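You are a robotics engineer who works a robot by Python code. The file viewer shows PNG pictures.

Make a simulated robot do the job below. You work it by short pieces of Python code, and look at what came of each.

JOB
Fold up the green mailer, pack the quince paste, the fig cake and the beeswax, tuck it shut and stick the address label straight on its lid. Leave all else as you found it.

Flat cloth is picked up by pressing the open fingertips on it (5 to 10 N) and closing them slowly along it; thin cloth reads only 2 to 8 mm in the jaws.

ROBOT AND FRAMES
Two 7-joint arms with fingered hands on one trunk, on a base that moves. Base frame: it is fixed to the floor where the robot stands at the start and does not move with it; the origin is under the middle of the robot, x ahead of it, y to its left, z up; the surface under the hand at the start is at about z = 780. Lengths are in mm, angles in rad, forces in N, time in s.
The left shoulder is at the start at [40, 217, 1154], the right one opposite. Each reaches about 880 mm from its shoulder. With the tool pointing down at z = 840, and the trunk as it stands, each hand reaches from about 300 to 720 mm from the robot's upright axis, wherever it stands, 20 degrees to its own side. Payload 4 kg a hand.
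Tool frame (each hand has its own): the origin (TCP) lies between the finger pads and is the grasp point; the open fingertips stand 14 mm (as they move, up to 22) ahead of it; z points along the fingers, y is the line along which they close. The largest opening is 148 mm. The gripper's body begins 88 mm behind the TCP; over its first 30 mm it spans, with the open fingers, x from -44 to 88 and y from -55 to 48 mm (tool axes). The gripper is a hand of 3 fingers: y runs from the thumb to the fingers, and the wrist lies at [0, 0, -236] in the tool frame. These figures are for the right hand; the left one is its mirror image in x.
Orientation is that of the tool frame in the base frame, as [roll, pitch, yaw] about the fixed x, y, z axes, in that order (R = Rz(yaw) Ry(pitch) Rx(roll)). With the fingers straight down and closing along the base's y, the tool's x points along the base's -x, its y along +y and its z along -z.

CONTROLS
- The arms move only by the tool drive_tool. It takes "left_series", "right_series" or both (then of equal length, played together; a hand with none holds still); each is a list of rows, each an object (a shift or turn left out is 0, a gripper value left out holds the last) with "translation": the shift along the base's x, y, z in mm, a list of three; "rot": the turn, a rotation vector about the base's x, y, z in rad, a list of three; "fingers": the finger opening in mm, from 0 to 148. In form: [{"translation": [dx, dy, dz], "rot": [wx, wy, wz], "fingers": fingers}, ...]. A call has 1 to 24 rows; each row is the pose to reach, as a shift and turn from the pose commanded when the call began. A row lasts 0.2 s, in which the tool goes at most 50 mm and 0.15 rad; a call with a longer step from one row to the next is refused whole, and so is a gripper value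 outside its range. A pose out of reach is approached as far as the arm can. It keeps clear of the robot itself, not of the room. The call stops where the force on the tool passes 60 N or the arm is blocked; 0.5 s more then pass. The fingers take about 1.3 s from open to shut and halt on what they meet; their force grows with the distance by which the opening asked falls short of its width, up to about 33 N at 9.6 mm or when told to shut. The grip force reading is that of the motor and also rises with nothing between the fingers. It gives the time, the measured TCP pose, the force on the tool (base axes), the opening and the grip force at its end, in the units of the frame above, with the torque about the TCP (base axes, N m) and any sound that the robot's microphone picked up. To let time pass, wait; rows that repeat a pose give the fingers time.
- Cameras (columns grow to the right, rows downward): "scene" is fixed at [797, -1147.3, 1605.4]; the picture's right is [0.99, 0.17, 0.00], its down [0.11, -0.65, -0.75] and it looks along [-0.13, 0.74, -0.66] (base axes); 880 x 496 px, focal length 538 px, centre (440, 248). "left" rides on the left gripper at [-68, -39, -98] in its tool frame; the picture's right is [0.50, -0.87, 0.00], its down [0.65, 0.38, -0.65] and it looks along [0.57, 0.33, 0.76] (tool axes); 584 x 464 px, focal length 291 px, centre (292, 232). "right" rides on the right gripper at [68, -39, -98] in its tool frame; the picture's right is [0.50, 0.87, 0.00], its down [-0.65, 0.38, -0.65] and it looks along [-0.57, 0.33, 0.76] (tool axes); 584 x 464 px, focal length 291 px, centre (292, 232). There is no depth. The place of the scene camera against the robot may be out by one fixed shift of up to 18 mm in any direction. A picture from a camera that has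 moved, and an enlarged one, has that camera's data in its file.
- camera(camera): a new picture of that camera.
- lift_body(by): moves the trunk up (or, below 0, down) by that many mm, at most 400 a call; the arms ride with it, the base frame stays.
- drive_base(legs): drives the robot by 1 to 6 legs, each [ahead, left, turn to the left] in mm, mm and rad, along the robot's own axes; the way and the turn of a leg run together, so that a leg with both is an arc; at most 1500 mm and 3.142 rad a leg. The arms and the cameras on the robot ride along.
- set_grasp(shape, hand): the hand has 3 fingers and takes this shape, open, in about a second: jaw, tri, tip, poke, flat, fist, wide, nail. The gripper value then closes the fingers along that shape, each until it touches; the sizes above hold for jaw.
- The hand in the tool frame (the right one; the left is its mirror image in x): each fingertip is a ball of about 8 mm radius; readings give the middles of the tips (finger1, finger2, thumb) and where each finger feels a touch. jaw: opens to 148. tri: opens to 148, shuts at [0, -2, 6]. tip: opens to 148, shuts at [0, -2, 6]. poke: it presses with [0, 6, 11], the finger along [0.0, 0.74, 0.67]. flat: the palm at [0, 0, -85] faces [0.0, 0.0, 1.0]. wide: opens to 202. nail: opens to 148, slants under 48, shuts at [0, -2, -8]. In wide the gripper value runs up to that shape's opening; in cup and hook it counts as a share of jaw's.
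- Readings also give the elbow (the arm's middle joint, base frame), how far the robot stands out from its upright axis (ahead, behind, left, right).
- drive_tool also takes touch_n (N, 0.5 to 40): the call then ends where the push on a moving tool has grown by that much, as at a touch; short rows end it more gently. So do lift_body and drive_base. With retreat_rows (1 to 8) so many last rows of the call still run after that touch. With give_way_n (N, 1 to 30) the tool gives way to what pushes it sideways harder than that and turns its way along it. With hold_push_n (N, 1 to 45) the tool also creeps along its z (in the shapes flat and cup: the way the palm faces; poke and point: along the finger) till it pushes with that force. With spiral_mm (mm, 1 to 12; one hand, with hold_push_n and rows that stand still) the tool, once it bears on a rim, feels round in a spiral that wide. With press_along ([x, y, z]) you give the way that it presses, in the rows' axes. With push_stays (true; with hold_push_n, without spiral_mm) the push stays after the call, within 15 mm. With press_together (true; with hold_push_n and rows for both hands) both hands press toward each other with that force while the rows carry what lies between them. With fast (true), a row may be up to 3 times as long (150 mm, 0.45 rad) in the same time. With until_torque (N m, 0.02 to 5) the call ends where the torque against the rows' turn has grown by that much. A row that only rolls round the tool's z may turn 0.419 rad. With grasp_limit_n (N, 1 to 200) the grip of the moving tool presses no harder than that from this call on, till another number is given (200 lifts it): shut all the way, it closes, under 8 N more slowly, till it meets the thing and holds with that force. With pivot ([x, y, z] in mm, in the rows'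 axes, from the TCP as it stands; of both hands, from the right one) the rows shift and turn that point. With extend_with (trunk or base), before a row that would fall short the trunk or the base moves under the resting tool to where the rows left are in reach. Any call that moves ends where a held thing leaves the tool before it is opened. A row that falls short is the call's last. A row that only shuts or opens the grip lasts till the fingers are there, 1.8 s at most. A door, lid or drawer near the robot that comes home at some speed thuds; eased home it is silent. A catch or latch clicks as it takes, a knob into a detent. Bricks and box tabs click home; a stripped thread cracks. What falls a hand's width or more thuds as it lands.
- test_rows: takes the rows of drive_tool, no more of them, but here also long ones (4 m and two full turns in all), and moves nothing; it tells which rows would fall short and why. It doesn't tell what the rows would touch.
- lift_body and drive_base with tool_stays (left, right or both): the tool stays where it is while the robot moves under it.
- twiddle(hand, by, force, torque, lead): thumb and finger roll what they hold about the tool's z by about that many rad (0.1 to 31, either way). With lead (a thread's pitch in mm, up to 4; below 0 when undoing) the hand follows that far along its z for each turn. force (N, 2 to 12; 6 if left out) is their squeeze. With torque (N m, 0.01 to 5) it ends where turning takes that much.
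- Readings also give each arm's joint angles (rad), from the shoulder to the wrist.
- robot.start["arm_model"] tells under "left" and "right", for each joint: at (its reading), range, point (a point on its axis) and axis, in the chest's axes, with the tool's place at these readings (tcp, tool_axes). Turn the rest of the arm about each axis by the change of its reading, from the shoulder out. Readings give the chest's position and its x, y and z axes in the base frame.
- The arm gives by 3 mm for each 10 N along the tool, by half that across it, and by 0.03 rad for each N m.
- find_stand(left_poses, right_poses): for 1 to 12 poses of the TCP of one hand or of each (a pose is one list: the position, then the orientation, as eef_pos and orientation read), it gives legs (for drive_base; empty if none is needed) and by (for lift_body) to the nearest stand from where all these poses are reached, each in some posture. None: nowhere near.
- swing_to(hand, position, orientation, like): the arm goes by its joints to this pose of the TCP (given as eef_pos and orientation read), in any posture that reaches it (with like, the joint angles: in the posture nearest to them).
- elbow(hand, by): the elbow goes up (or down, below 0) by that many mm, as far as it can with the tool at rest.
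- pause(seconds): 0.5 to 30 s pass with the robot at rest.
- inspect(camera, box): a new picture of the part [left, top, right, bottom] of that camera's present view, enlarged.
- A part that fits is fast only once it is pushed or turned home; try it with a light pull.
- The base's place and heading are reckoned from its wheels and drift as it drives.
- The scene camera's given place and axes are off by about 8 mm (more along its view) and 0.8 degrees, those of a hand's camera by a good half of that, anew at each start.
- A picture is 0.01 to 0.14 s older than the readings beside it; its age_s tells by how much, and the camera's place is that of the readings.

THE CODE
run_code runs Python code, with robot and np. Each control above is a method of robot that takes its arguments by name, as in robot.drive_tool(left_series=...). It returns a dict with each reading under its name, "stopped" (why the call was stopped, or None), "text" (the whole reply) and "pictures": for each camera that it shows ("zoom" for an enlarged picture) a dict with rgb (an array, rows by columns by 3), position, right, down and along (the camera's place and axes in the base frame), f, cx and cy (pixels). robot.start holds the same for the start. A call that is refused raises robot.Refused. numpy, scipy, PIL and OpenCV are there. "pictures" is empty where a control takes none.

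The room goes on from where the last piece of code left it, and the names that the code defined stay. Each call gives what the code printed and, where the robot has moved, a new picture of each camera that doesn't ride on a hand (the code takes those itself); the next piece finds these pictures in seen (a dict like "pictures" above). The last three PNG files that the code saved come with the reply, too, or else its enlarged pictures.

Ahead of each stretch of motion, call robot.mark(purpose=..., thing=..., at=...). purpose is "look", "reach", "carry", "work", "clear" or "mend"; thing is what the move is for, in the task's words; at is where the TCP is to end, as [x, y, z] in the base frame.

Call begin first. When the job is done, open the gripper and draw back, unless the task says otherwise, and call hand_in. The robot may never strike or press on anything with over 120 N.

Request:
begin()

```text
The code runs in /workdir/runs/start0.
time_s: 0.0
left_eef_pos: [516.7, 194.5, 1079.6]
left_orientation: [3.141, -0.001, 3.141]
left_wrist_force: [0.3, -0.2, -0.8]
left_ft_torque: [0.02, 0.01, 0.01]
left_width: 148.0
left_grip_force: 0.0
left_shape: jaw
left_fingertips: [[-70.9, 40.5, 6.0], [70.2, 41.2, 5.6], [0.1, -81.5, 5.5]]
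left_joint angles: [2.103, 0.593, -1.892, 1.58, -1.751, 1.899, -1.267]
left_elbow: [322.4, 395.8, 1306.8]
right_eef_pos: [410.3, -191.1, 1081.7]
right_orientation: [-3.141, -0.003, -3.141]
right_wrist_force: [-0.5, 0.2, 0.2]
right_ft_torque: [0.0, 0.0, -0.02]
right_width: 148.0
right_grip_force: 0.0
right_shape: jaw
right_fingertips: [[71.6, 41.7, 6.0], [-71.3, 40.6, 5.1], [-0.1, -82.5, 6.1]]
right_joint angles: [1.808, 0.738, -1.311, 2.014, -2.114, 2.372, 2.03]
right_elbow: [319.8, -439.7, 1229.3]
trunk travel left (down, up): [-325.0, 181.0]
robot x, y, heading: [-0.2, 2.4, 0.008]
stands out: [611.0, 276.0, 473.0, 512.0]
chest position: [5.3, 0.4, 1153.8]
chest axes: [[1.0, 0.0, -0.0046], [0.0, 1.0, 0.0001], [0.0046, -0.0001, 1.0]]
at 0 s; pictures: scene
```

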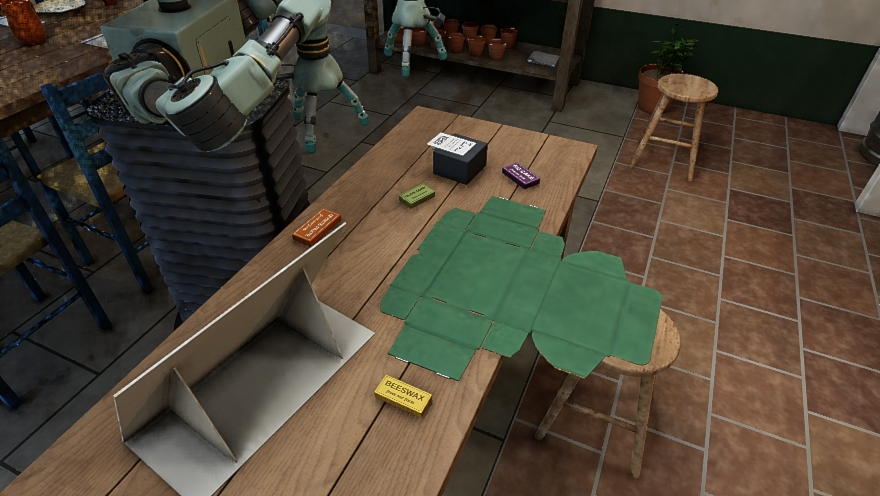

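```python
from PIL import Image
print(robot.start.keys())
print(robot.start['arm_model'])
def save(p,name): Image.fromarray(p['rgb']).save(name)
r=robot.inspect(camera='scene',box=[360,170,680,420]); z=r['pictures']['zoom']; print({k:v for k,v in z.items() if k!='rgb'}, z['rgb'].shape); save(z,'z1.png')
r=robot.camera(camera='left'); L0=r['pictures']['left']; save(L0,'l.png')
r=robot.camera(camera='right'); R0=r['pictures']['right']; save(R0,'r.png')
print(r['text'])
```

```text
dict_keys(['stopped', 'text', 'time_s', 'left_eef_pos', 'left_orientation', 'left_wrist_force', 'left_ft_torque', 'left_width', 'left_grip_force', 'left_shape', 'left_fingertips', 'left_joint angles', 'left_elbow', 'right_eef_pos', 'right_orientation', 'right_wrist_force', 'right_ft_torque', 'right_width', 'right_grip_force', 'right_shape', 'right_fingertips', 'right_joint angles', 'right_elbow', 'trunk travel left (down, up)', 'robot x, y, heading', 'stands out', 'chest position', 'chest axes', 'pictures', 'arm_model'])
{'left': {'at': [2.10242, 0.59376, -1.89124, 1.579, -1.75004, 1.89909, -1.26781], 'range': [[-1.15192, 2.96706], [-0.40143, 2.56563], [-2.56563, 2.56563], [0.03491, 2.51327], [-2.86234, 2.86234], [-2.86234, 2.86234], [-3.00197, 3.00197]], 'point': [[34.7, 146.6, 1.0], [34.7, 216.7, 1.0], [112.8, 278.0, 47.3], [313.5, 397.4, 155.6], [389.5, 343.7, 168.1], [505.0, 194.3, 167.5], [505.4, 194.2, 112.5]], 'axis': [[0.0, -1.0, 0.0001], [-0.5109, 0.0001, 0.8597], [-0.7125, -0.5595, -0.4234], [0.3333, 0.261, -0.906], [-0.6115, 0.7912, 0.003], [0.2541, 0.8266, 0.5021], [-0.0086, 0.0003, 1.0]], 'slides': [False, False, False, False, False, False, False], 'tcp': [507.0, 194.2, -68.2], 'tool_axes': [[-1.0, 0.0001, -0.0086], [0.0001, 1.0, -0.0003], [0.0086, -0.0003, -1.0]]}, 'right': {'at':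 [1.80729, 0.73897, -1.31022, 2.01463, -2.11324, 2.37243, 2.03052], 'range': [[-1.15192, 2.96706], [-0.40143, 2.56563], [-2.56563, 2.56563], [0.03491, 2.51327], [-2.86234, 2.86234], [-2.86234, 2.86234], [-3.00197, 3.00197]], 'point': [[34.7, -146.2, 1.0], [34.7, -216.4, 1.0], [113.4, -290.2, 20.4], [314.0, -440.9, 77.7], [359.3, -366.9, 113.5], [398.4, -190.5, 168.4], [398.8, -190.4, 113.4]], 'axis': [[0.0, -1.0, 0.0001], [0.2388, -0.0001, -0.9711], [0.7178, -0.6735, 0.1766], [-0.3992, -0.1903, 0.8969], [0.2069, 0.9343, 0.2903], [-0.3805, 0.776, -0.5031], [0.0078, 0.0001, -1.0]], 'slides': [False, False, False, False, False, False, False], 'tcp': [400.2, -190.4, -67.3], 'tool_axes': [[-1.0, -0.0003, -0.0078], [-0.0003, 1.0, 0.0001], [0.0078, 0.0001, -1.0]]}}
{'position': array([  797. , -1147.3,  1605.4]), 'right': array([0.9857, 0.1687, 0.    ]), 'down': array([ 0.1111, -0.6488, -0.7528]), 'along': array([-0.127 ,  0.742 , -0.6583]), 'f': 1067.9, 'cx': 281.3, 'cy': 154.8, 'age_s': 0.084} (496, 880, 3)
taken
at 0 s; pictures: z1.png, l.png, r.png
```

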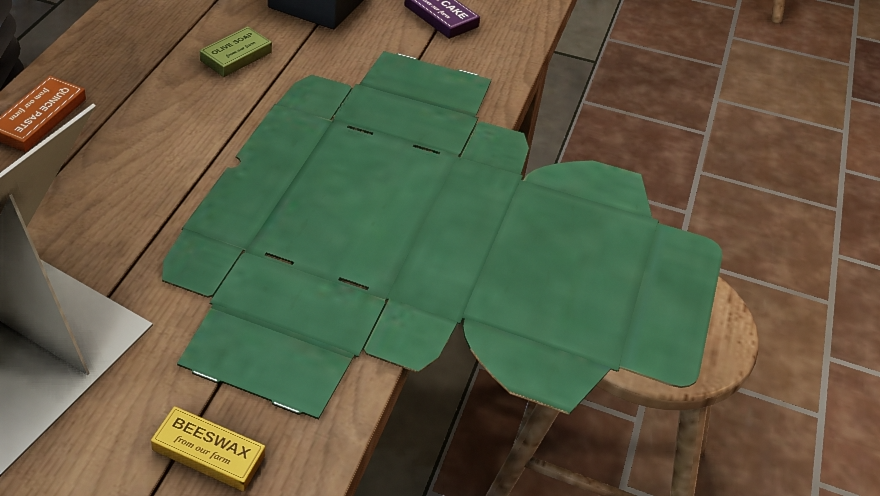

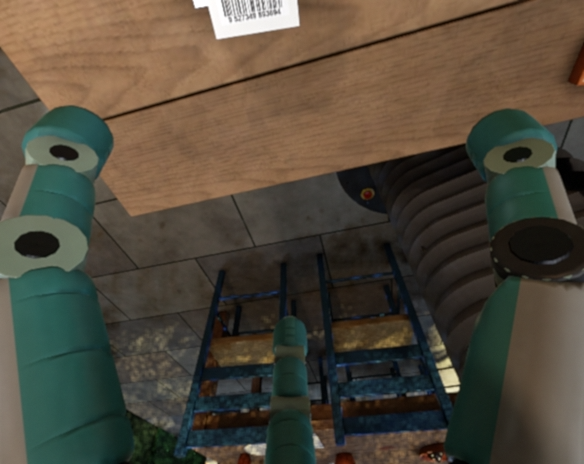

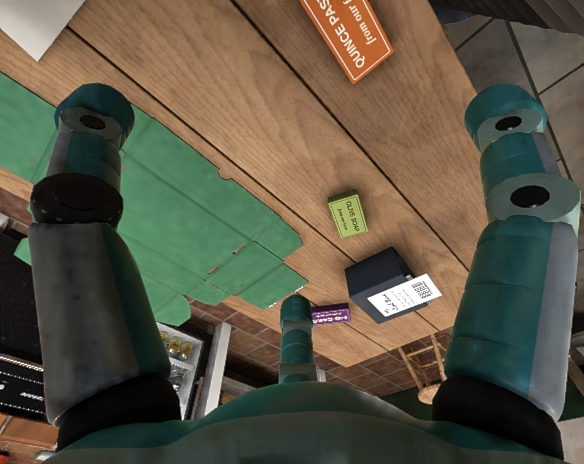

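```python
S0=robot.start['pictures']['scene']
print({k:v for k,v in S0.items() if k!='rgb'})
def ray(p,u,v):
    d=np.array(p['along'])+(u-p['cx'])/p['f']*np.array(p['right'])+(v-p['cy'])/p['f']*np.array(p['down'])
    return np.array(p['position'],float), d/np.linalg.norm(d)
def onz(p,u,v,z=780):
    o,d=ray(p,u,v); return o+d*(z-o[2])/d[2]
def proj(p,X):
    q=np.array(X,float)-np.array(p['position']); w=q@np.array(p['along'])
    return np.array([p['cx']+p['f']*(q@np.array(p['right']))/w,p['cy']+p['f']*(q@np.array(p['down']))/w])
import cv2
def ortho(p,x0,x1,y0,y1,z=780,s=1.5,grid=50,name=None):
    # image: up = +x, left = +y
    W=int((y1-y0)*s);H=int((x1-x0)*s)
    ys=y1-(np.arange(W)+.5)/s; xs=x1-(np.arange(H)+.5)/s
    Y,X=np.meshgrid(ys,xs)
    Q=np.stack([X,Y,np.full_like(X,z)],-1)-np.array(p['position'])
    w=Q@np.array(p['along'])
    u=p['cx']+p['f']*(Q@np.array(p['right']))/w; v=p['cy']+p['f']*(Q@np.array(p['down']))/w
    u[w<=0]=-1
    im=cv2.remap(p['rgb'],(u-.5).astype(np.float32),(v-.5).astype(np.float32),cv2.INTER_CUBIC)
    if grid:
        ov=im.copy()
        for x in range(int(np.ceil(x0/grid))*grid,int(x1)+1,grid):
            r=int((x1-x)*s); cv2.line(ov,(0,r),(W,r),(255,255,255),1); cv2.putText(im,str(x),(2,r-2),0,0.4,(255,255,0),1); cv2.putText(ov,str(x),(2,r-2),0,0.4,(255,255,0),1)
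        for y in range(int(np.ceil(y0/grid))*grid,int(y1)+1,grid):
            c=int((y1-y)*s); cv2.line(ov,(c,0),(c,H),(255,255,255),1); cv2.putText(im,str(y),(c+2,12),0,0.4,(255,255,0),1); cv2.putText(ov,str(y),(c+2,12),0,0.4,(255,255,0),1)
        im=cv2.addWeighted(im,.75,ov,.25,0)
    if name: Image.fromarray(im).save(name)
    return im
Z1=z
ortho(S0,250,1150,-750,550,s=1.0,name='o0.png')
ortho(Z1,450,1100,-450,200,s=1.6,name='o1.png')
r=robot.inspect(camera='scene',box=[385,120,565,220]); Z2=r['pictures']['zoom']; save(Z2,'z2.png')
```

```text
{'position': array([  797. , -1147.3,  1605.4]), 'right': array([0.9857, 0.1687, 0.    ]), 'down': array([ 0.1111, -0.6488, -0.7528]), 'along': array([-0.127 ,  0.742 , -0.6583]), 'f': 538.3, 'cx': 440.0, 'cy': 248.0, 'age_s': 0.084}
at 0 s; pictures: o0.png, o1.png, z2.png
```

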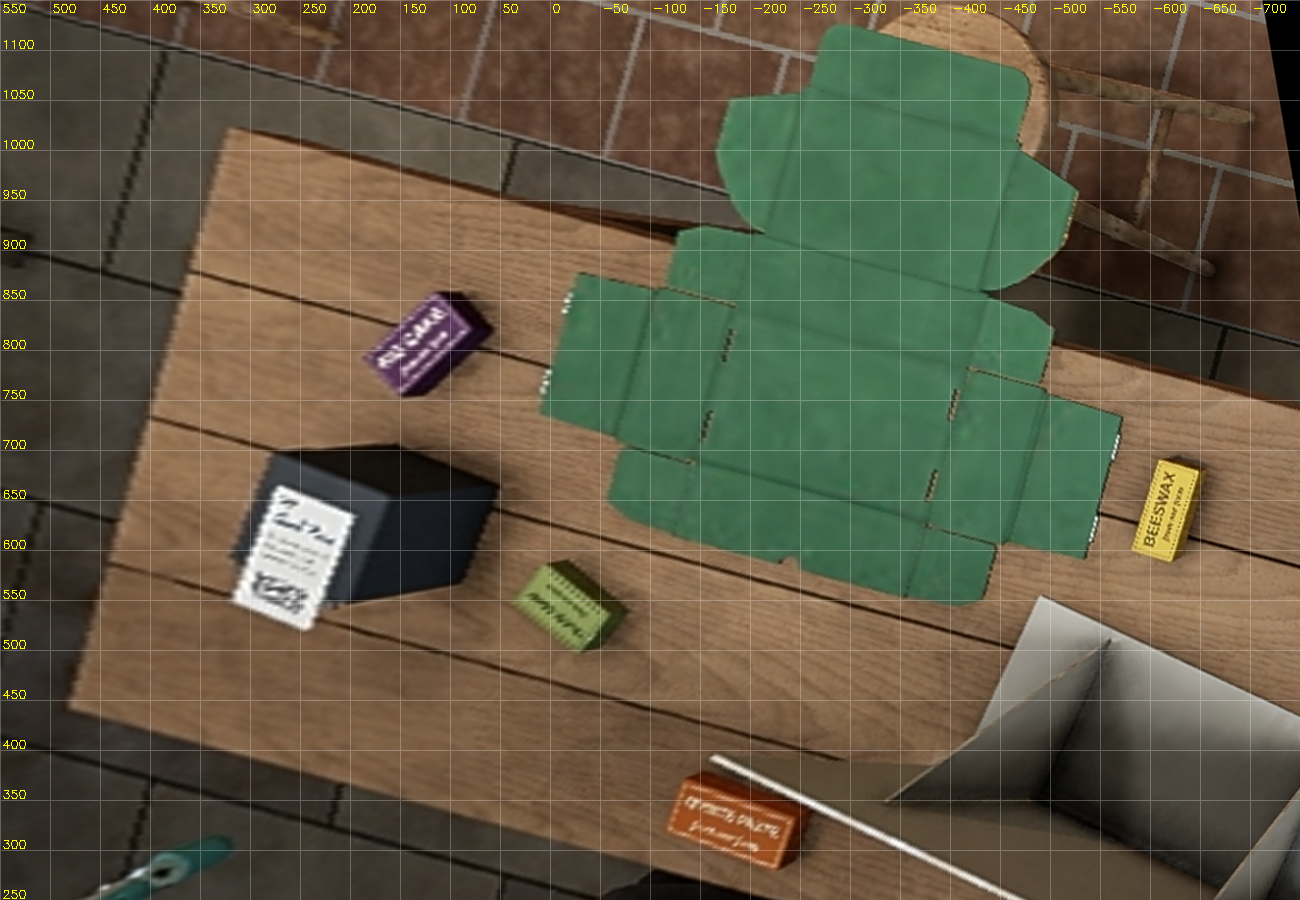

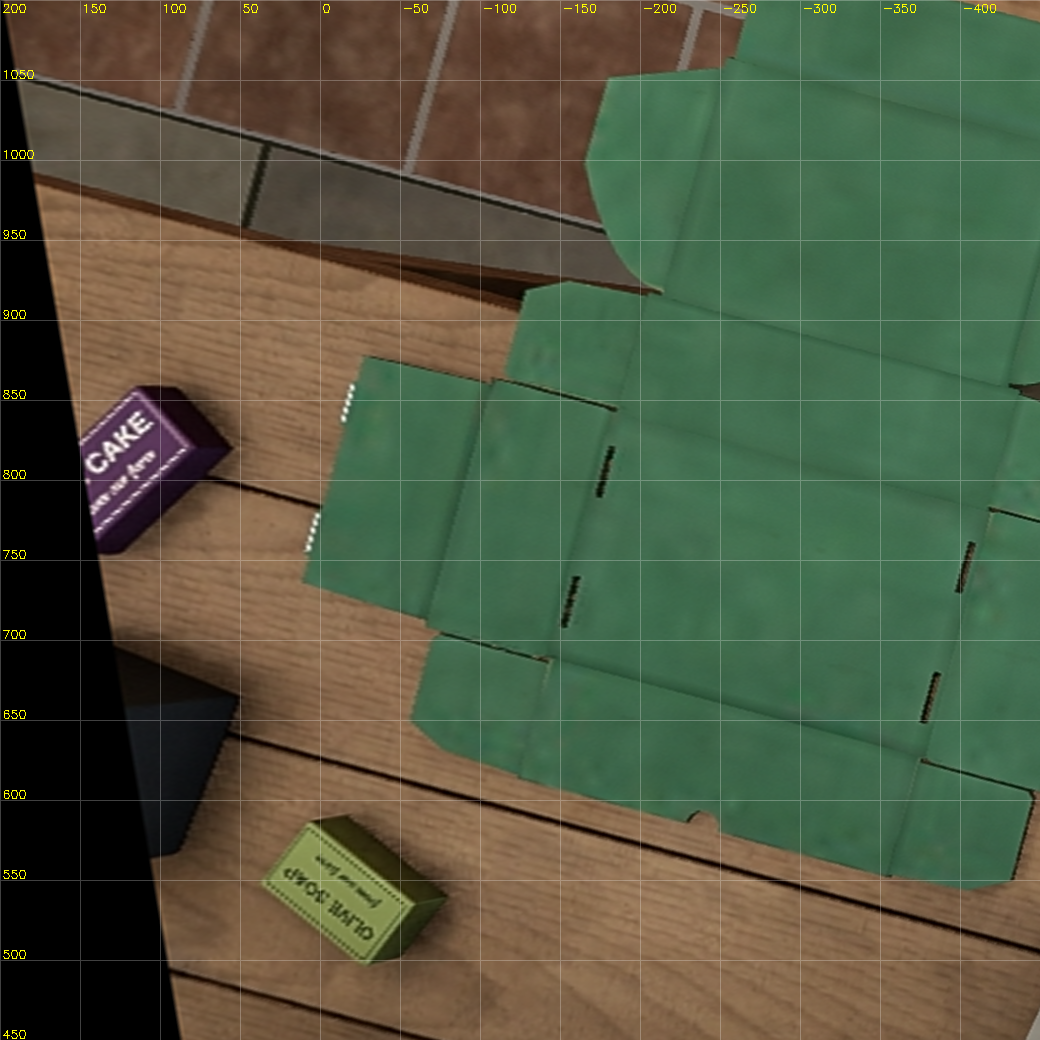

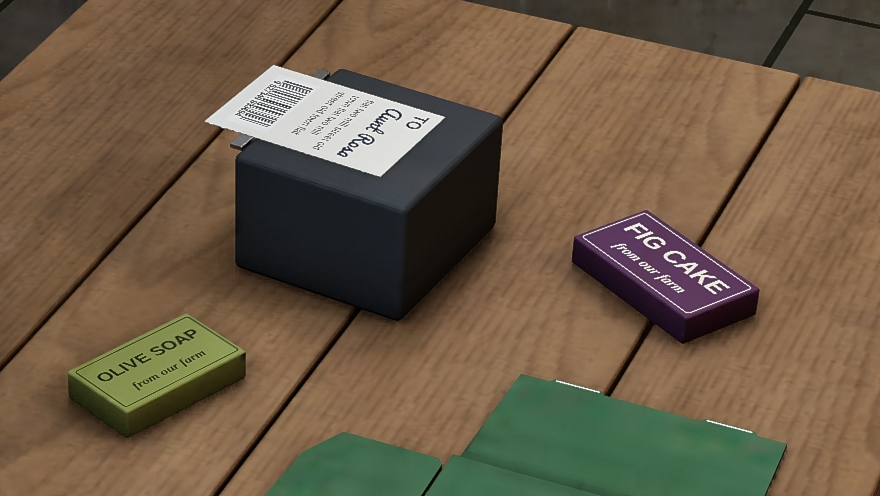

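```python
Za=robot.inspect(camera='scene',box=[370,270,550,390])['pictures']['zoom']; save(Za,'za.png')
Zb=robot.inspect(camera='scene',box=[400,185,580,285])['pictures']['zoom']; save(Zb,'zb.png')
Zc=robot.inspect(camera='scene',box=[490,235,690,385])['pictures']['zoom']; save(Zc,'zc.png')
```

```text
at 0 s; pictures: za.png, zb.png, zc.png
```

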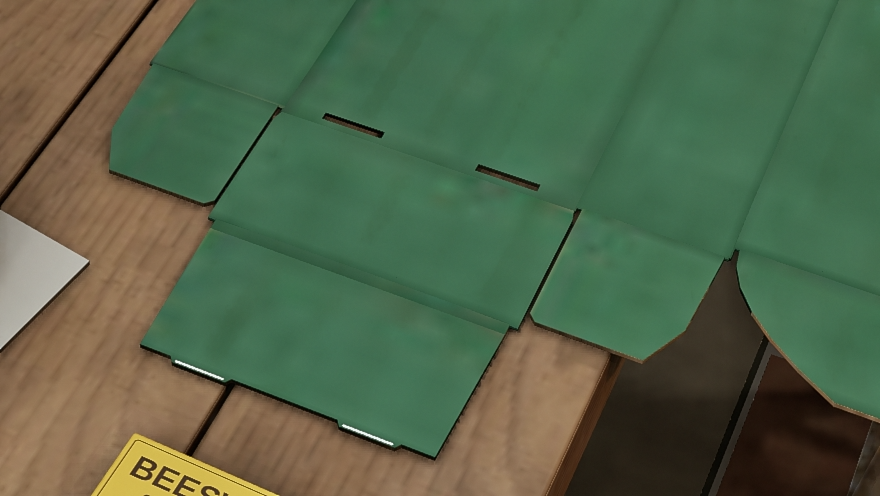

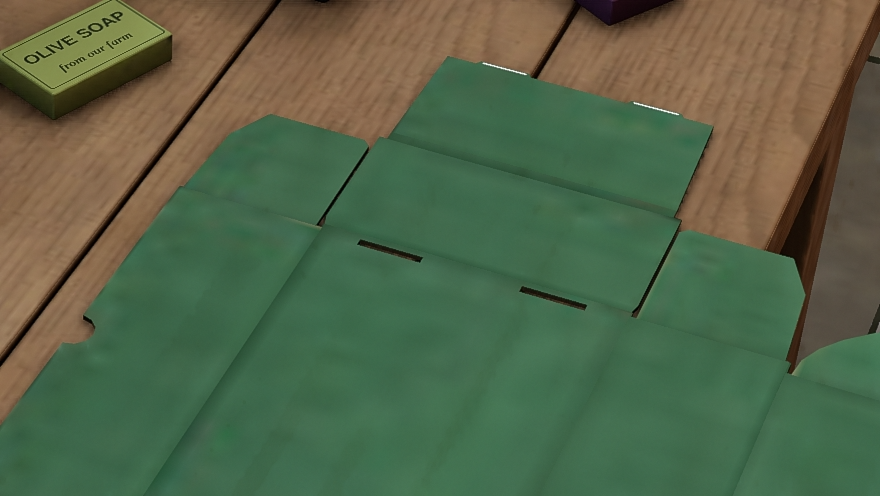

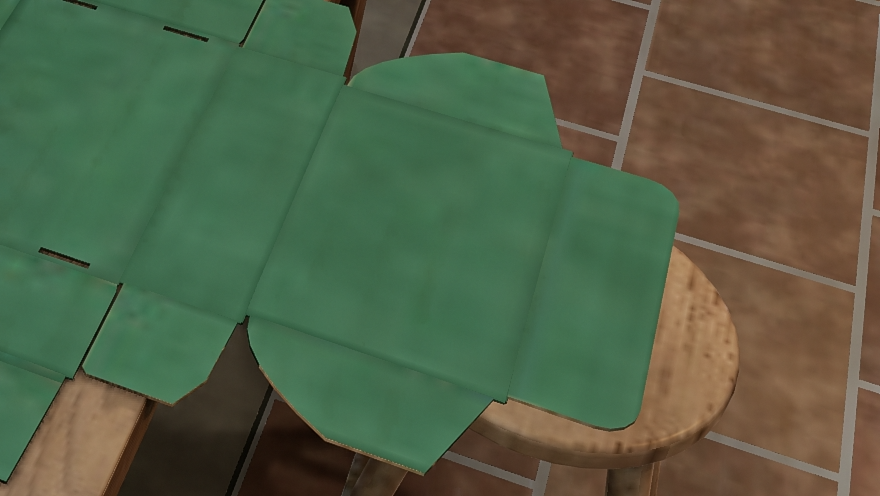

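```python
Zd=robot.inspect(camera='scene',box=[230,20,450,160])['pictures']['zoom']; save(Zd,'za.png')
Ze=robot.inspect(camera='scene',box=[60,60,420,340])['pictures']['zoom']; save(Ze,'zb.png')
Zf=robot.inspect(camera='scene',box=[90,200,450,496])['pictures']['zoom']; save(Zf,'zc.png')
for p in (L0,R0): print({k:v for k,v in p.items() if k!='rgb'})
```

```text
{'position': array([ 585. ,  154.9, 1178.3]), 'right': array([-0.5   , -0.8661,  0.0009]), 'down': array([-0.654 ,  0.3782,  0.6552]), 'along': array([-0.5677,  0.3271, -0.7555]), 'f': 290.7, 'cx': 292.0, 'cy': 232.0, 'age_s': 0.101}
{'position': array([ 342.1, -228.9, 1178.6]), 'right': array([-0.5004,  0.8659,  0.0028]), 'down': array([0.6564, 0.3772, 0.6533]), 'along': array([ 0.5646,  0.3288, -0.757 ]), 'f': 290.7, 'cx': 292.0, 'cy': 232.0, 'age_s': 0.114}
at 0 s; pictures: za.png, zb.png, zc.png
```

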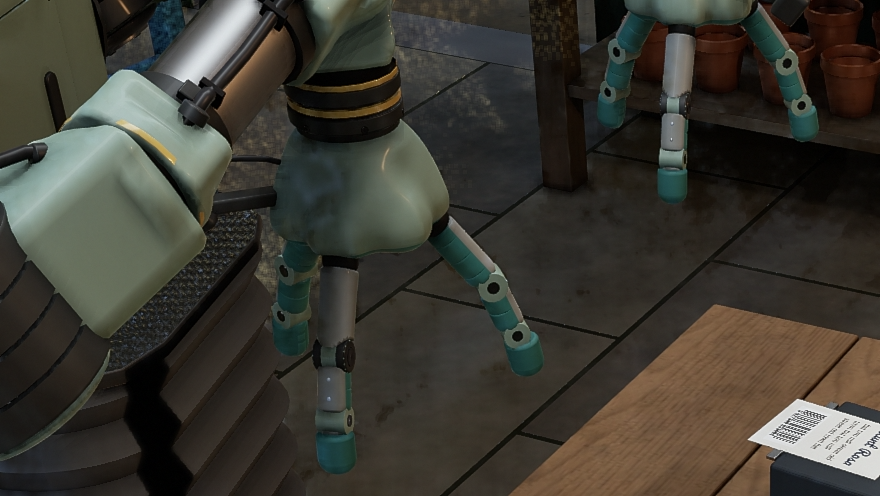

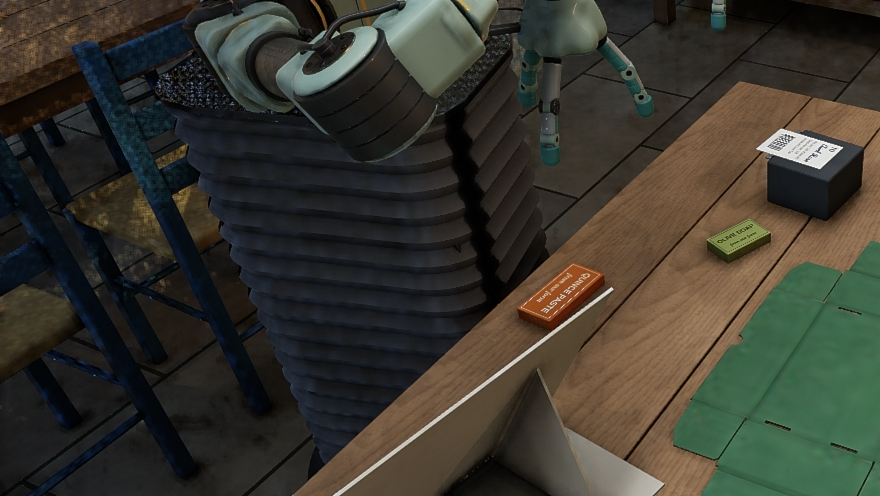

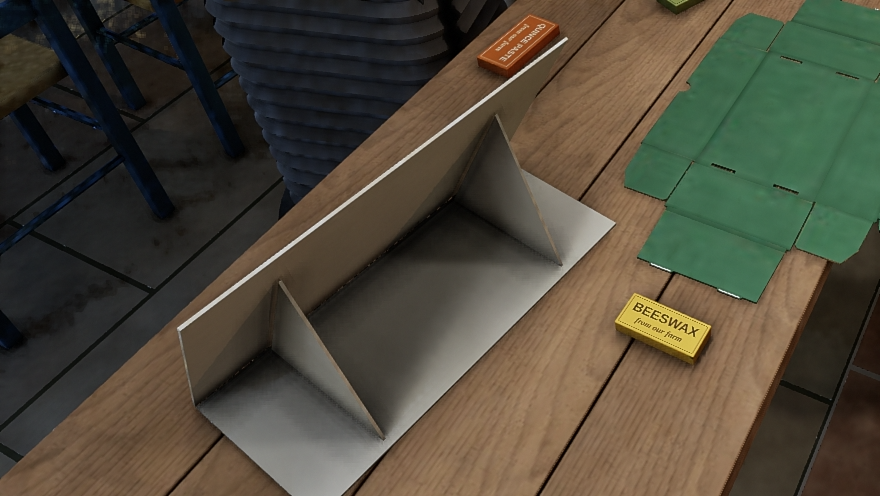

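```python
np.set_printoptions(precision=1,suppress=True)
def tri(obs):
    A=np.zeros((3,3));b=np.zeros(3)
    for p,u,v in obs:
        o,d=ray(p,u,v); M=np.eye(3)-np.outer(d,d); A+=M; b+=M@o
    X=np.linalg.solve(A,b)
    return X,[np.round(proj(p,X)-[u,v],1) for p,u,v in obs]
for n,(u,v) in dict(corner=(615,224),botleft=(196,404),g1=(455,198),g2=(272,350),g1tip=(561,266),g2tip=(384,439)).items(): print(n,onz(Zf,u,v))
for z in (880,920,950,980,1000): print(z,onz(Zf,567,39,z),onz(Zf,179,329,z))
print('table',onz(S0,419,106),onz(S0,598,146),onz(S0,0,494),onz(S0,440,495))
# cross-check: stand corner, notch, quince
print('stand corner',tri([(Zf,615,224),(R0,38,61)]))
print('notch',tri([(Zb,92,330),(R0,224,176)]))
print('table corner',tri([(S0,419,106),(L0,131,215)]))
print('label',tri([(Z2,205,122),(L0,299,26)]),tri([(Z2,275,65),(L0,217,39)]))
print('label R',tri([(Z2,205,122),(R0,426,274)]),tri([(Z2,275,65),(R0,442,294)]))
for z in (800,850,900,950,1000): print('col',z,onz(Ze,155,95,z),onz(Ze,450,118,z),onz(Ze,512,50,z))
# fingertips
from scipy.spatial.transform import Rotation as Rot
def Rm(rpy): return Rot.from_euler('xyz',rpy).as_matrix()
st=robot.start
for h in ('left','right'):
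    for t in st[h+'_fingertips']:
        X=np.array(st[h+'_eef_pos'])+Rm(st[h+'_orientation'])@np.array(t); print(h,X,proj(Zd,X))
```

```text
corner [ 553.7 -491.6  780. ]
botleft [ 205.6 -782.5  780. ]
g1 [ 352.4 -485.1  780. ]
g2 [ 246.8 -714.3  780. ]
g1tip [ 509.5 -560.8  780. ]
g2tip [ 404.5 -785.1  780. ]
880 [ 442.7 -284.1  880. ] [ 216.4 -761.   880. ]
920 [ 462.2 -331.7  920. ] [ 248.4 -782.3  920. ]
950 [ 476.9 -367.4  950. ] [ 272.4 -798.3  950. ]
980 [ 491.5 -403.1  980. ] [ 296.4 -814.3  980. ]
1000 [ 501.3 -426.9 1000. ] [ 312.4 -824.9 1000. ]
table [447.3 480.4 780. ] [1023.1  316.5  780. ] [  70.7 -894.   780. ] [ 734.5 -781.9  780. ]
stand corner (array([ 556.7, -470.2,  761.7]), [array([ 8.3, -3.4]), array([ -4.2, -10. ])])
notch (array([ 593.2, -209.7,  763.7]), [array([ 15.6, -13. ]), array([-1.3, -6.2])])
table corner (array([426. , 621. , 707.3]), [array([2.4, 0.6]), array([3.3, 3.3])])
label (array([543.2, 164.8, 825.1]), [array([14. ,  1.4]), array([4.9, 7.8])]) (array([573.5, 241.9, 824. ]), [array([17.3, -0.7]), array([7.9, 8.9])])
label R (array([544.3, 139.6, 852.9]), [array([  7. , -19.1]), array([-3.1, -6.5])]) (array([571.1, 208.9, 851.8]), [array([  4.5, -16.1]), array([-2.8, -5.1])])
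col 800 [-573.1  211.3  800. ] [-15. 221. 800.] [-11.2 495.9 800. ]
col 850 [-488.1  126.9  850. ] [ 35.4 136.1 850. ] [ 38.9 393.9 850. ]
col 900 [-403.    42.6  900. ] [ 85.8  51.1 900. ] [ 89.1 291.9 900. ]
col 950 [-317.9  -41.8  950. ] [136.2 -33.8 950. ] [139.3 189.9 950. ]
col 1000 [-232.9 -126.1 1000. ] [ 186.6 -118.8 1000. ] [ 189.5   87.9 1000. ]
left [ 587.6  235.  1073.6] [830.7 101.1]
left [ 446.5  235.7 1074.1] [643.7  87.9]
left [ 516.5  113.  1074.1] [702.1 159.7]
right [ 338.7 -149.4 1075.9] [323.1 309.6]
right [ 481.6 -150.5 1076.4] [553.  328.5]
right [ 410.4 -273.6 1075.6] [368.4 423.2]
at 0 s; pictures: none, as the robot has not moved
```

```python
Ra=robot.inspect(camera='right',box=[170,140,370,330])['pictures']['zoom']; save(Ra,'za.png')
Rb=robot.inspect(camera='right',box=[290,175,490,355])['pictures']['zoom']; save(Rb,'zb.png')
Rc=robot.inspect(camera='right',box=[0,0,420,150])['pictures']['zoom']; save(Rc,'zc.png')
for p in (Ra,Rb,Rc): print(p['rgb'].shape,p['f'],p['cx'],p['cy'])
```

```text
(464, 584, 3) 709.8 345.7 224.7
(464, 584, 3) 749.3 39.4 146.9
(464, 584, 3) 404.2 406.0 322.6
at 0 s; pictures: za.png, zb.png, zc.png
```

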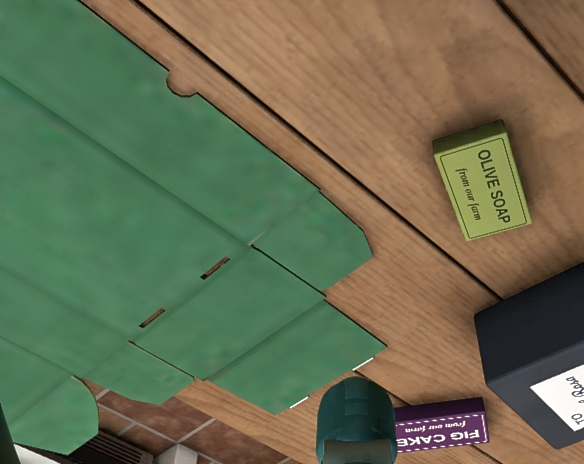

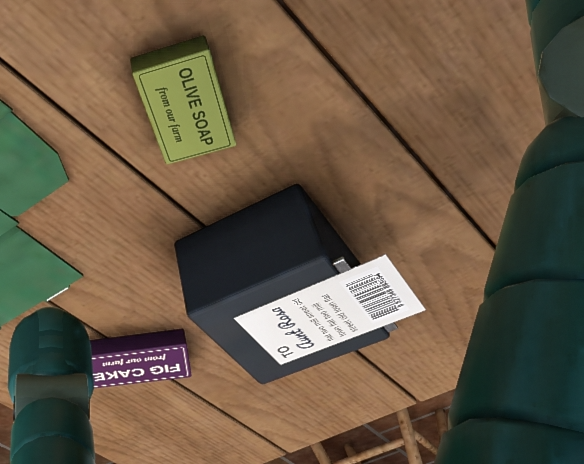

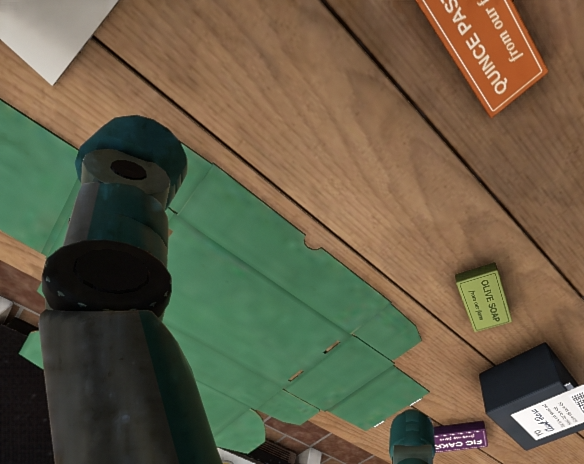

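```python
from scipy.optimize import least_squares
def camname(p): return p['cam']
for p in (S0,Z1,Z2,Za,Zb,Zc,Zd,Ze,Zf): p['cam']='scene'
for p in (R0,Ra,Rb,Rc): p['cam']='right'
L0['cam']='left'
def corr(p,c):
    # c: 3 shift (camera axes, mm), 3 rot (camera axes, rad)
    A=np.stack([p['right'],p['down'],p['along']],1).astype(float)
    q=dict(p); q['position']=np.array(p['position'])+A@c[:3]
    B=A@Rot.from_rotvec(c[3:]).as_matrix()
    q['right'],q['down'],q['along']=B.T
    return q
PTS={ # name: (obs, height over table or None)
 'il_f':([(Zb,448,57),(Ra,387,346)],None),'il_b':([(Zb,713,125),(Ra,277,414)],None),
 'sl_f':([(Zb,390,251),(Ra,215,268)],2.5),'sl_b':([(Zb,553,298),(Ra,152,318)],2.5),
 'ear':([(Zb,272,114),(Ra,373,257)],None),'fw_l':([(Zb,180,186),(Ra,320,189)],None),
 'n1':([(Zb,83,317),(Ra,197,93)],None),'n2':([(Zb,62,343),(Ra,169,69)],None),
 'lab1':([(Z2,205,122),(Rb,386,255),(L0,299,26)],None),'lab2':([(Z2,275,65),(Rb,425,310),(L0,217,39)],None),
 'lab3':([(Z2,445,116),(Rb,279,365)],None),'lab4':([(Z2,382,177),(Rb,234,318)],None),
 's1':([(Z2,188,313),(Rb,236,146)],None),'s2':([(Z2,246,349),(Rb,168,164)],None),'s3':([(Z2,127,412),(Rb,133,73)],None),'s4':([(Z2,68,373),(Rb,208,52)],None),
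 'stand':([(Zf,615,224),(Rc,54,85)],3),
 'q1':([(Ze,572,263),(Rc,548,72)],None),'q2':([(Ze,604,276),(Rc,493,116)],None),
 'tc':([(Z2,0,0)][:0]+[(S0,419,106),(L0,131,215)],0),
}
KN=[]
tips={h:[np.array(st[h+'_eef_pos'])+Rm(st[h+'_orientation'])@np.array(t) for t in st[h+'_fingertips']] for h in ('left','right')}
KN=[(Zd,804,128,tips['left'][0]),(Zd,612,115,tips['left'][1]),(Zd,673,189,tips['left'][2]),(Zd,291,342,tips['right'][0]),(Zd,526,361,tips['right'][1]),(Zd,337,458,tips['right'][2])]
names=list(PTS)
def resid(x):
    C={'scene':x[:6],'right':x[6:12],'left':x[12:18]}; zt=x[18]; r=[]
    r+=list(x[:3]/12)+list(x[3:6]/0.01)
    for k in (6,12): r+=list(x[k:k+3]/3)+list(x[k+3:k+6]/0.005)
    r.append((zt-780)/10)
    for i,n in enumerate(names):
        X=x[19+3*i:22+3*i]
        for p,u,v in PTS[n][0]: r+=list((proj(corr(p,C[p['cam']]),X)-[u,v])/1.3)
        if PTS[n][1] is not None: r.append((X[2]-zt-PTS[n][1])/1)
    for p,u,v,X in KN: r+=list((proj(corr(p,C[p['cam']]),X)-[u,v])/3)
    return np.array(r)
x0=np.concatenate([np.zeros(18),[780]]+[tri(PTS[n][0])[0] for n in names])
sol=least_squares(resid,x0,x_scale=np.r_[[1,1,1,.001,.001,.001]*3,np.ones(len(x0)-18)]); x=sol.x
print(sol.cost, x[18]); 
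for k in (0,6,12): print(x[k:k+3],x[k+3:k+6]*1000)
for i,n in enumerate(names): print(n,x[19+3*i:22+3*i])
CAL={'scene':x[:6].copy(),'right':x[6:12].copy(),'left':x[12:18].copy()}
print(np.round(sol.fun,1))
```

```text
8.163694484690577 773.2571059922149
[  4.1 -11.1   8.6] [7.3 8.7 8.9]
[ 0.9  1.6 -3.3] [-1.6  1.5  0.3]
[-0.5 -1.1  0.1] [ 1.2  0.2 -0.2]
il_f [749.5  52.4 776. ]
il_b [893.2  14.6 774.3]
sl_f [ 735.3 -118.6  776. ]
sl_b [ 817.3 -141.7  775.8]
ear [661.9 -16.  777.2]
fw_l [623.6 -84.4 776.9]
n1 [ 593.8 -192.   776.4]
n2 [ 587.3 -213.5  776.9]
lab1 [555.4 165.1 851.1]
lab2 [584.7 236.7 850.8]
lab3 [689.6 191.3 851.8]
lab4 [662.  123.8 849.4]
s1 [563.9  58.7 792.7]
s2 [601.1  28.5 792.9]
s3 [548.9 -37.7 792.8]
s4 [511.3  -7.9 793.6]
stand [ 559.  -457.5  776. ]
q1 [334.7 -95.  795.2]
q2 [ 384.8 -111.6  789.5]
tc [457.9 553.1 773.2]
[ 0.3 -0.9  0.7  0.7  0.9  0.9  0.3  0.5 -1.1 -0.3  0.3  0.1 -0.2 -0.4
  0.   0.2  0.  -0.  -0.7 -0.   0.   0.   0.1  0.  -0.1 -0.  -0.1  0.2
  0.   0.1 -0.3  0.3  0.1 -0.2 -0.1 -0.4  0.  -0.   0.1  0.   0.1 -0.1
  0.2  0.1  0.3  0.2 -0.1 -0.  -0.3 -0.6  0.5  0.2  1.1 -0.2 -0.2 -0.2
 -0.2 -0.3 -0.2  0.2  0.1  0.1  0.1  0.2  0.1 -0.   0.1  0.   0.1 -0.
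  0.   0.   0.  -0.   0.1  0.   0.1 -0.3  0.5  0.2  0.7 -0.2  0.2  0.1
  0.3  0.6 -0.7 -0.2 -1.   0.7 -0.7 -0.2 -0.4 -0.3  0.7 -0.3 -0.  -0.4
 -0.1  0.1  0.   0.1  0.  -0.5  0.1 -0.1 -0.  -0.5 -0.1  0.9  0.1  0.2
 -0.4  0.2  0.2 -0.8 -0.3  0.1  0. ]
at 0 s; pictures: none, as the robot has not moved
```

```python
ZT=773.3
def cc(p): return corr(p,CAL[p['cam']])
za,zb,zc=cc(Za),cc(Zb),cc(Zc)
P={}
zz=ZT+2.5
for n,(p,u,v) in dict(
 slLF=(zb,390,251),slLB=(zb,553,298),slRF=(za,353,125),slRB=(za,507,177),
 bLF=(zb,321,226),bLB=(zb,636,317),bRF=(za,279,108),bRB=(za,578,210),
 fwL=(zb,180,186),fwR=(za,152,63),bwL=(zb,791,364),bwR=(za,727,259),
 swLF=(zb,379,138),swLB=(zb,681,220),swRF=(za,209,216),swRB=(za,517,328),
 inLF0=(zb,389,138),inLB0=(zb,675,216),inRF0=(za,214,221),inRB0=(za,510,326),
 ilF=(zb,448,57),ilB=(zb,713,125),irF=(za,140,344),irB=(za,436,456),
 tabRF=(za,198,371),tabRB=(za,367,436),
 eLF1=(zb,369,141),eLF2=(zb,272,114),eLF3=(zb,232,132),eRF1=(za,206,202),eRF2=(za,110,169),eRF3=(za,112,127),
 eLB1=(zb,682,230),eLB2=(zb,795,259),eLB3=(zb,805,295),eRB1=(za,534,321),eRB2=(za,642,360),eRB3=(za,686,330),
 lidL0=(zc,347,84),lidR0=(zc,247,317),lidL1=(zc,572,152),lidR1=(zc,507,400),
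 wL1=(zc,560,148),wL2=(zc,543,75),wL3=(zc,463,52),wR1=(zc,494,400),wR2=(zc,425,473),wR3=(zc,325,438),
 tkL=(zc,678,205),tkR=(zc,638,415),n1=(zb,83,317),n2=(zb,62,343)).items(): P[n]=onz(p,u,v,zz)
C0=np.mean([P[k] for k in ('slLF','slLB','slRF','slRB')],0)
dv=P['slLF']+P['slLB']-P['slRF']-P['slRB']+P['ilF']+P['ilB']-P['irF']-P['irB']; th=np.arctan2(dv[1],dv[0])-np.pi/2
print(C0,np.degrees(th))
def toM(X,C=None,t=None):
    C=C0 if C is None else C; t=th if t is None else t
    d=np.array(X)-C; return np.array([d[0]*np.cos(t)+d[1]*np.sin(t),-d[0]*np.sin(t)+d[1]*np.cos(t),X[2]-ZT])
for n in P: print(n,toM(P[n])[:2])
zf=cc(Zf); s0=cc(S0)
print('table',[toM(onz(s0,*q,ZT)) for q in ((419,106),(598,146),(0,494),(440,495))])
for n,(u,v) in dict(corner=(615,224),botleft=(196,404),g1=(455,198),g1tip=(561,266)).items(): print(n,toM(onz(zf,u,v,ZT+3)))
for z in (900,920,950,980): print(z,toM(onz(zf,567,39,z)),toM(onz(zf,179,329,z)))
for i,n in enumerate(names): print(n,toM(x[19+3*i:22+3*i]))
print('robot',toM(np.array([0,0,ZT])))
ze=cc(Ze)
for z in (950,975,1000,1025): print('col',z,onz(ze,155,95,z),onz(ze,450,118,z),onz(ze,512,50,z))
```

```text
[ 744.3 -244.9  775.8] -15.508054496790153
slLF [-42.6 119.4]
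slLB [ 42.8 118.6]
slRF [ -42.9 -118.6]
slRB [  42.6 -119.3]
bLF [-81.4 123.5]
bLB [ 83.9 121.7]
bRF [ -82.9 -123.5]
bRB [  82.7 -125.2]
fwL [-159.8  123.8]
fwR [-158.8 -121.6]
bwL [160.9 119.3]
bwR [ 159.3 -124.9]
swLF [-81.8 204. ]
swLB [ 82.2 203.1]
swRF [ -81.9 -204.4]
swRB [  82.1 -206.2]
inLF0 [-77.  206.2]
inLB0 [ 78.5 205. ]
inRF0 [ -78.1 -206.2]
inRB0 [  78.6 -206.5]
ilF [-74.4 287.9]
ilB [ 74.5 287.6]
irF [ -74.8 -287.9]
irB [  75.4 -288.1]
tabRF [ -42.9 -290.5]
tabRB [  43.  -291.1]
eLF1 [-85.6 199.5]
eLF2 [-141.3  200.3]
eLF3 [-154.1  176.9]
eRF1 [ -87.5 -196.8]
eRF2 [-141.8 -197.2]
eRF3 [-155.2 -171.3]
eLB1 [ 84.9 195.6]
eLB2 [142.5 196.6]
eLB3 [154.  171.6]
eRB1 [  87.8 -199. ]
eRB2 [ 141.7 -199.6]
eRB3 [ 154.8 -174.5]
lidL0 [162.6 113.7]
lidR0 [ 161.9 -118.6]
lidL1 [317.  109.4]
lidR1 [ 318.  -116.5]
wL1 [309. 110.]
wL2 [285.2 179.8]
wL3 [228.9 181.2]
wR1 [ 311.1 -119.6]
wR2 [ 286.3 -186.6]
wR3 [ 229.  -186.5]
tkL [387.9  87.7]
tkR [388.8 -96. ]
n1 [-159.4   11.1]
n2 [-160.1  -10.1]
table [array([-487.2,  687.9,    0. ]), array([127.8, 671.6,   0. ]), array([-492.2, -775.7,    0. ]), array([ 130.6, -493.8,    0. ])]
corner [-121.8 -256.2    3. ]
botleft [-386.6 -631.9    3. ]
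g1 [-321.2 -301.6    3. ]
g1tip [-146.9 -335.7    3. ]
900 [-267.7 -103.5  126.7] [-360.7 -615.8  126.7]
920 [-252.  -124.4  146.7] [-342.3 -622.1  146.7]
950 [-228.3 -155.6  176.7] [-314.8 -631.7  176.7]
980 [-204.7 -186.9  206.7] [-287.2 -641.2  206.7]
il_f [-74.4 287.8   2.7]
il_b [ 74.1 289.9   1. ]
sl_f [-42.4 119.2   2.7]
sl_b [ 42.8 118.9   2.5]
ear [-140.6  198.5    3.9]
fw_l [-159.2  122.4    3.6]
n1 [-159.1   10.7    3.1]
n2 [-159.7  -11.7    3.6]
lab1 [-291.6  344.6   77.8]
lab2 [-282.5  421.4   77.5]
lab3 [-169.3  405.7   78.5]
lab4 [-177.8  333.3   76.1]
s1 [-255.   244.3   19.4]
s2 [-211.   225.2   19.6]
s3 [-243.7  147.4   19.5]
s4 [-287.9  166.1   20.3]
stand [-121.7 -254.4    2.7]
q1 [-434.7   34.9   21.9]
q2 [-382.    32.3   16.2]
tc [-489.3  692.4   -0.1]
robot [-782.6   37.     0. ]
col 950 [-325.9   13.4  950. ] [138.4  14.1 950. ] [142.7 245.3 950. ]
col 975 [-283.2  -30.1  975. ] [163.5 -29.5 975. ] [167.7 192.9 975. ]
col 1000 [-240.5  -73.7 1000. ] [ 188.5  -73.1 1000. ] [ 192.6  140.5 1000. ]
col 1025 [-197.8 -117.2 1025. ] [ 213.6 -116.6 1025. ] [ 217.5   88.2 1025. ]
at 0 s; pictures: none, as the robot has not moved
```

```python
AM=robot.start['arm_model']
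def fk(h,q,full=False):
    m=AM[h]; R=np.eye(3); t=np.zeros(3); pts=[]
    for i in range(7):
        a=np.array(m['axis'][i]); a=a/np.linalg.norm(a); p=np.array(m['point'][i])
        pts.append(R@p+t)
        Ri=Rot.from_rotvec(a*(q[i]-m['at'][i])).as_matrix()
        t=t+R@(p-Ri@p); R=R@Ri
    T=np.array(m['tool_axes']).T
    if full: return R@np.array(m['tcp'])+t, R@T, pts
    return R@np.array(m['tcp'])+t, R@T
LAST=robot.start
def chest(r=None):
    r=r or LAST
    return np.array(r['chest position']),np.array(r['chest axes']).T
for h in ('left','right'):
    p,R=fk(h,st[h+'_joint angles']); c,A=chest(); print(c+A@p, st[h+'_eef_pos'])
def fromM(m,C=None,t=None):
    C=C0 if C is None else C; t=th if t is None else t
    return np.array([C[0]+m[0]*np.cos(t)-m[1]*np.sin(t),C[1]+m[0]*np.sin(t)+m[1]*np.cos(t),ZT+m[2]])
board=[fromM(m) for m in ((-173,-229,247),(-250,-654,247),(-387,-632,3),(-307,-219,3))]
print(board)
def camat(h,pos,R):
    s=1 if h=='right' else -1
    if h=='right': r,d,a=[0.5,0.866,0],[-0.654,0.378,-0.655],[-0.567,0.327,0.756]
    else: r,d,a=[0.5,-0.866,0],[0.654,0.378,-0.655],[0.567,0.327,0.756]
    return dict(position=pos+R@[68*s,-39,-98],right=R@r,down=R@d,along=R@a,f=290.7,cx=292,cy=232)
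Rr=Rm(st['right_orientation']); pr=np.array(st['right_eef_pos'])
for rv,dp in (([0,0,-.9],[0,0,0]),([-.7,0,-.7],[-60,-60,20]),([-.9,-.1,-.5],[-80,-60,40]),([-1.0,-.3,-.7],[-80,-80,60]),([-1.1,-.3,-.3],[-80,-80,60])):
    R=Rot.from_rotvec(rv).as_matrix()@Rr; c=camat('right',pr+dp,R)
    print(rv,c['position'],[proj(c,b) for b in board], R[:,2]*10)
    print(robot.test_rows(right_series=[dict(translation=dp,rot=rv)])['text'][:300])
```

```text
[ 511.9  194.5 1083.2] [516.7, 194.5, 1079.6]
[ 405.6 -189.8 1084.7] [410.3, -191.1, 1081.7]
[array([ 516.3, -419.3, 1020.3]), array([ 328.5, -808.2, 1020.3]), array([ 202.4, -750.4,  776.3]), array([ 389.9, -373.8,  776.3])]
[0, 0, -0.9] [ 337.7 -162.3 1179.9] [array([118.4, 325.1]), array([-359.2,  306.4]), array([-184.4,   76.3]), array([158.7, 106.3])] [ -0.   0. -10.]
every row is in reach
right fingertips at the last pose, as now bent (base frame): [[397.0, -109.0, 1077.0], [485.0, -221.0, 1077.0], [345.0, -242.0, 1077.0]]
[-0.7, 0, -0.7] [ 297.  -174.4 1185.5] [array([244.2, 290.2]), array([ 71.7, 131.7]), array([189.7,  39.6]), array([368.4, 140.5])] [-2.3 -5.9 -7.7]
every row is in reach
right fingertips at the last pose, as now bent (base frame): [[317.0, -190.0, 1058.0], [427.0, -274.0, 1090.0], [299.0, -299.0, 1147.0]]
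[-0.9, -0.1, -0.5] [ 264.9 -170.2 1191.8] [array([264.2, 262.3]), array([140.7,  71.8]), array([268.7,  -2.4]), array([419.1, 148.1])] [-1.3 -7.7 -6.3]
every row is in reach
right fingertips at the last pose, as now bent (base frame): [[284.0, -207.0, 1069.0], [409.0, -261.0, 1110.0], [291.0, -298.0, 1179.0]]
[-1.0, -0.3, -0.7] [ 261.8 -174.3 1182.9] [array([341.1, 251.8]), array([206. ,  84.6]), array([314.9, -27.2]), array([513.4,  98.1])] [-0.8 -8.5 -5.2]
every row is in reach
right fingertips at the last pose, as now bent (base frame): [[302.0, -233.0, 1075.0], [408.0, -290.0, 1150.0], [274.0, -304.0, 1194.0]]
[-1.1, -0.3, -0.3] [ 244.5 -192.9 1189.3] [array([310.1, 228.3]), array([226.2,  -7.6]), array([387.2, -88.3]), array([514.6, 141.9])] [ 0.9 -9.  -4.2]
every row is in reach
right fingertips at the last pose, as now bent (base frame): [[280.0, -252.0, 1080.0], [410.0, -265.0, 1134.0], [298.0, -311.0, 1208.0]]
at 0 s; pictures: scene
```

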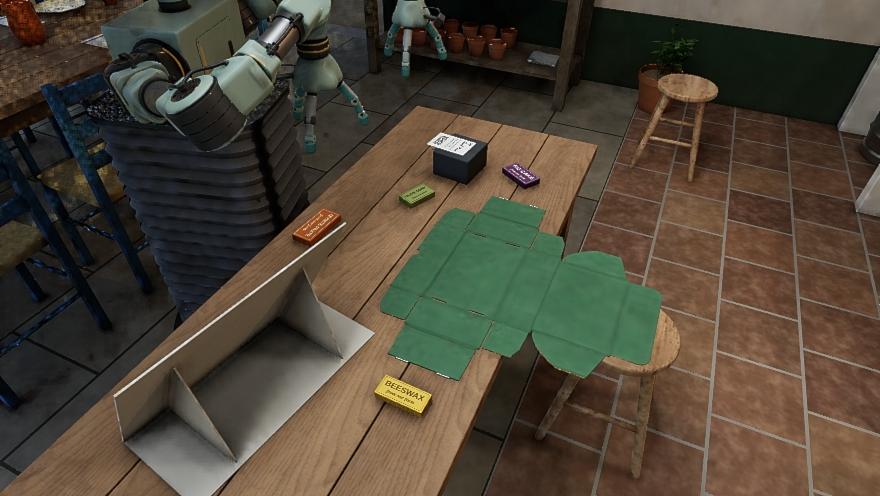

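```python
def show(r):
    global LAST
    LAST=r
    print('t',r['time_s'],'stopped:',r['stopped'])
    for h in ('left','right'):
        print(' ',h,'M',toM(np.array(r[h+'_eef_pos'])),'F',r[h+'_wrist_force'],'w',r[h+'_width'],'g',r[h+'_grip_force'],'q',[round(a,2) for a in r[h+'_joint angles']])
    ex=[l for l in r['text'].split('\n') if not any(l.startswith(k) for k in ('time_s','left_eef','left_ori','left_wrist','left_ft','left_width','left_grip','left_shape','left_fingertips','left_joint','left_elbow','right_eef','right_ori','right_wrist','right_ft','right_width','right_grip','right_shape','right_fingertips','right_joint','right_elbow','trunk travel','robot x','stands out','chest '))]
    print('  ',ex)
robot.mark(purpose='look',thing='the instruction board',at=[340,-261,1112])
n=8; rv=np.array([-.85,-.1,-.65]); dp=np.array([-70,-70,30.])
r=robot.drive_tool(right_series=[dict(translation=list(dp*(i+1)/n),rot=list(rv*(i+1)/n)) for i in range(n)]); show(r)
def cam(c,name=None,box=None):
    if box is None: p=robot.camera(camera=c)['pictures'][c]
    else: p=robot.inspect(camera=c,box=[int(b) for b in box])['pictures']['zoom']
    p['cam']=c
    if name: save(p,name)
    return p
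R1=cam('right','r.png')
R1z=cam('right','za.png',[110,0,440,290])
```

```text
t 2.8 stopped: None
  left M [-336.9  361.7  306.7] F [0.1, -0.2, -0.7] w 148.0 g 0.2 q [2.1, 0.59, -1.89, 1.58, -1.75, 1.9, -1.27]
  right M [-388.  -122.5  340.4] F [0.6, -0.4, 0.3] w 148.0 g 0.0 q [2.3, 0.42, -2.06, 2.12, -2.07, 2.63, 2.59]
   ["right joints allow a turn about the tool's z of: [0.524, -5.76]"]
at 3 s; pictures: scene, r.png, za.png
```

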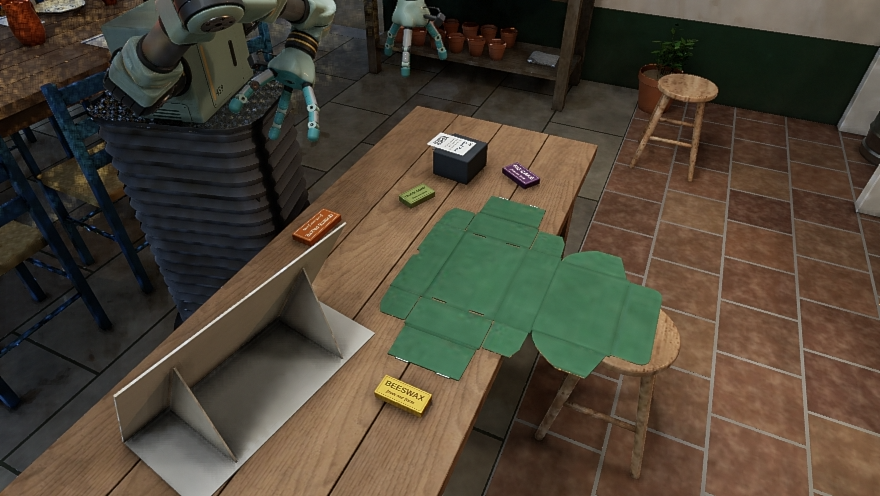

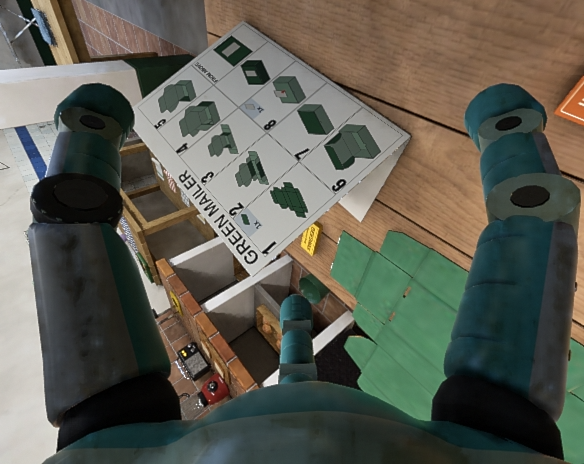

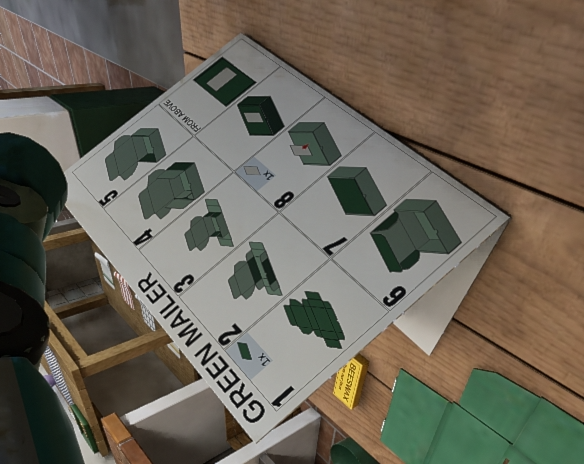

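```python
def to_full(pz,pf,u,v): return np.array([(u-pz['cx'])/pz['f']*pf['f']+pf['cx'],(v-pz['cy'])/pz['f']*pf['f']+pf['cy']])
src=np.float32([to_full(R1z,R1,*q) for q in ((257,443),(61,177),(243,33),(511,216))])
W,H=1680,1140
Hm=cv2.getPerspectiveTransform(np.float32([[0,0],[W,0],[W,H],[0,H]]),src)
gx,gy=np.meshgrid(np.arange(W)+.5,np.arange(H)+.5)
g=cv2.perspectiveTransform(np.stack([gx,gy],-1).astype(np.float32).reshape(-1,1,2),Hm).reshape(H,W,2)
out=np.zeros((H,W,3),np.uint8)
for l in range(125,415,85):
    for t in range(15,280,68):
        p=cam('right',None,[l,t,l+97,t+77])
        u=(g[...,0]-292)/R1['f']*p['f']+p['cx']; v=(g[...,1]-232)/R1['f']*p['f']+p['cy']
        m=(u>2)&(u<582)&(v>2)&(v<462)
        im=cv2.remap(p['rgb'],(u-.5).astype(np.float32),(v-.5).astype(np.float32),cv2.INTER_CUBIC); out[m]=im[m]
Image.fromarray(out).save('za.png')
Image.fromarray(out[120:620,:1000]).resize((1600,800),Image.LANCZOS).save('zb.png')
Image.fromarray(out[120:620,680:]).resize((1600,800),Image.LANCZOS).save('zc.png')
```

```text
at 3 s; pictures: za.png, zb.png, zc.png
```

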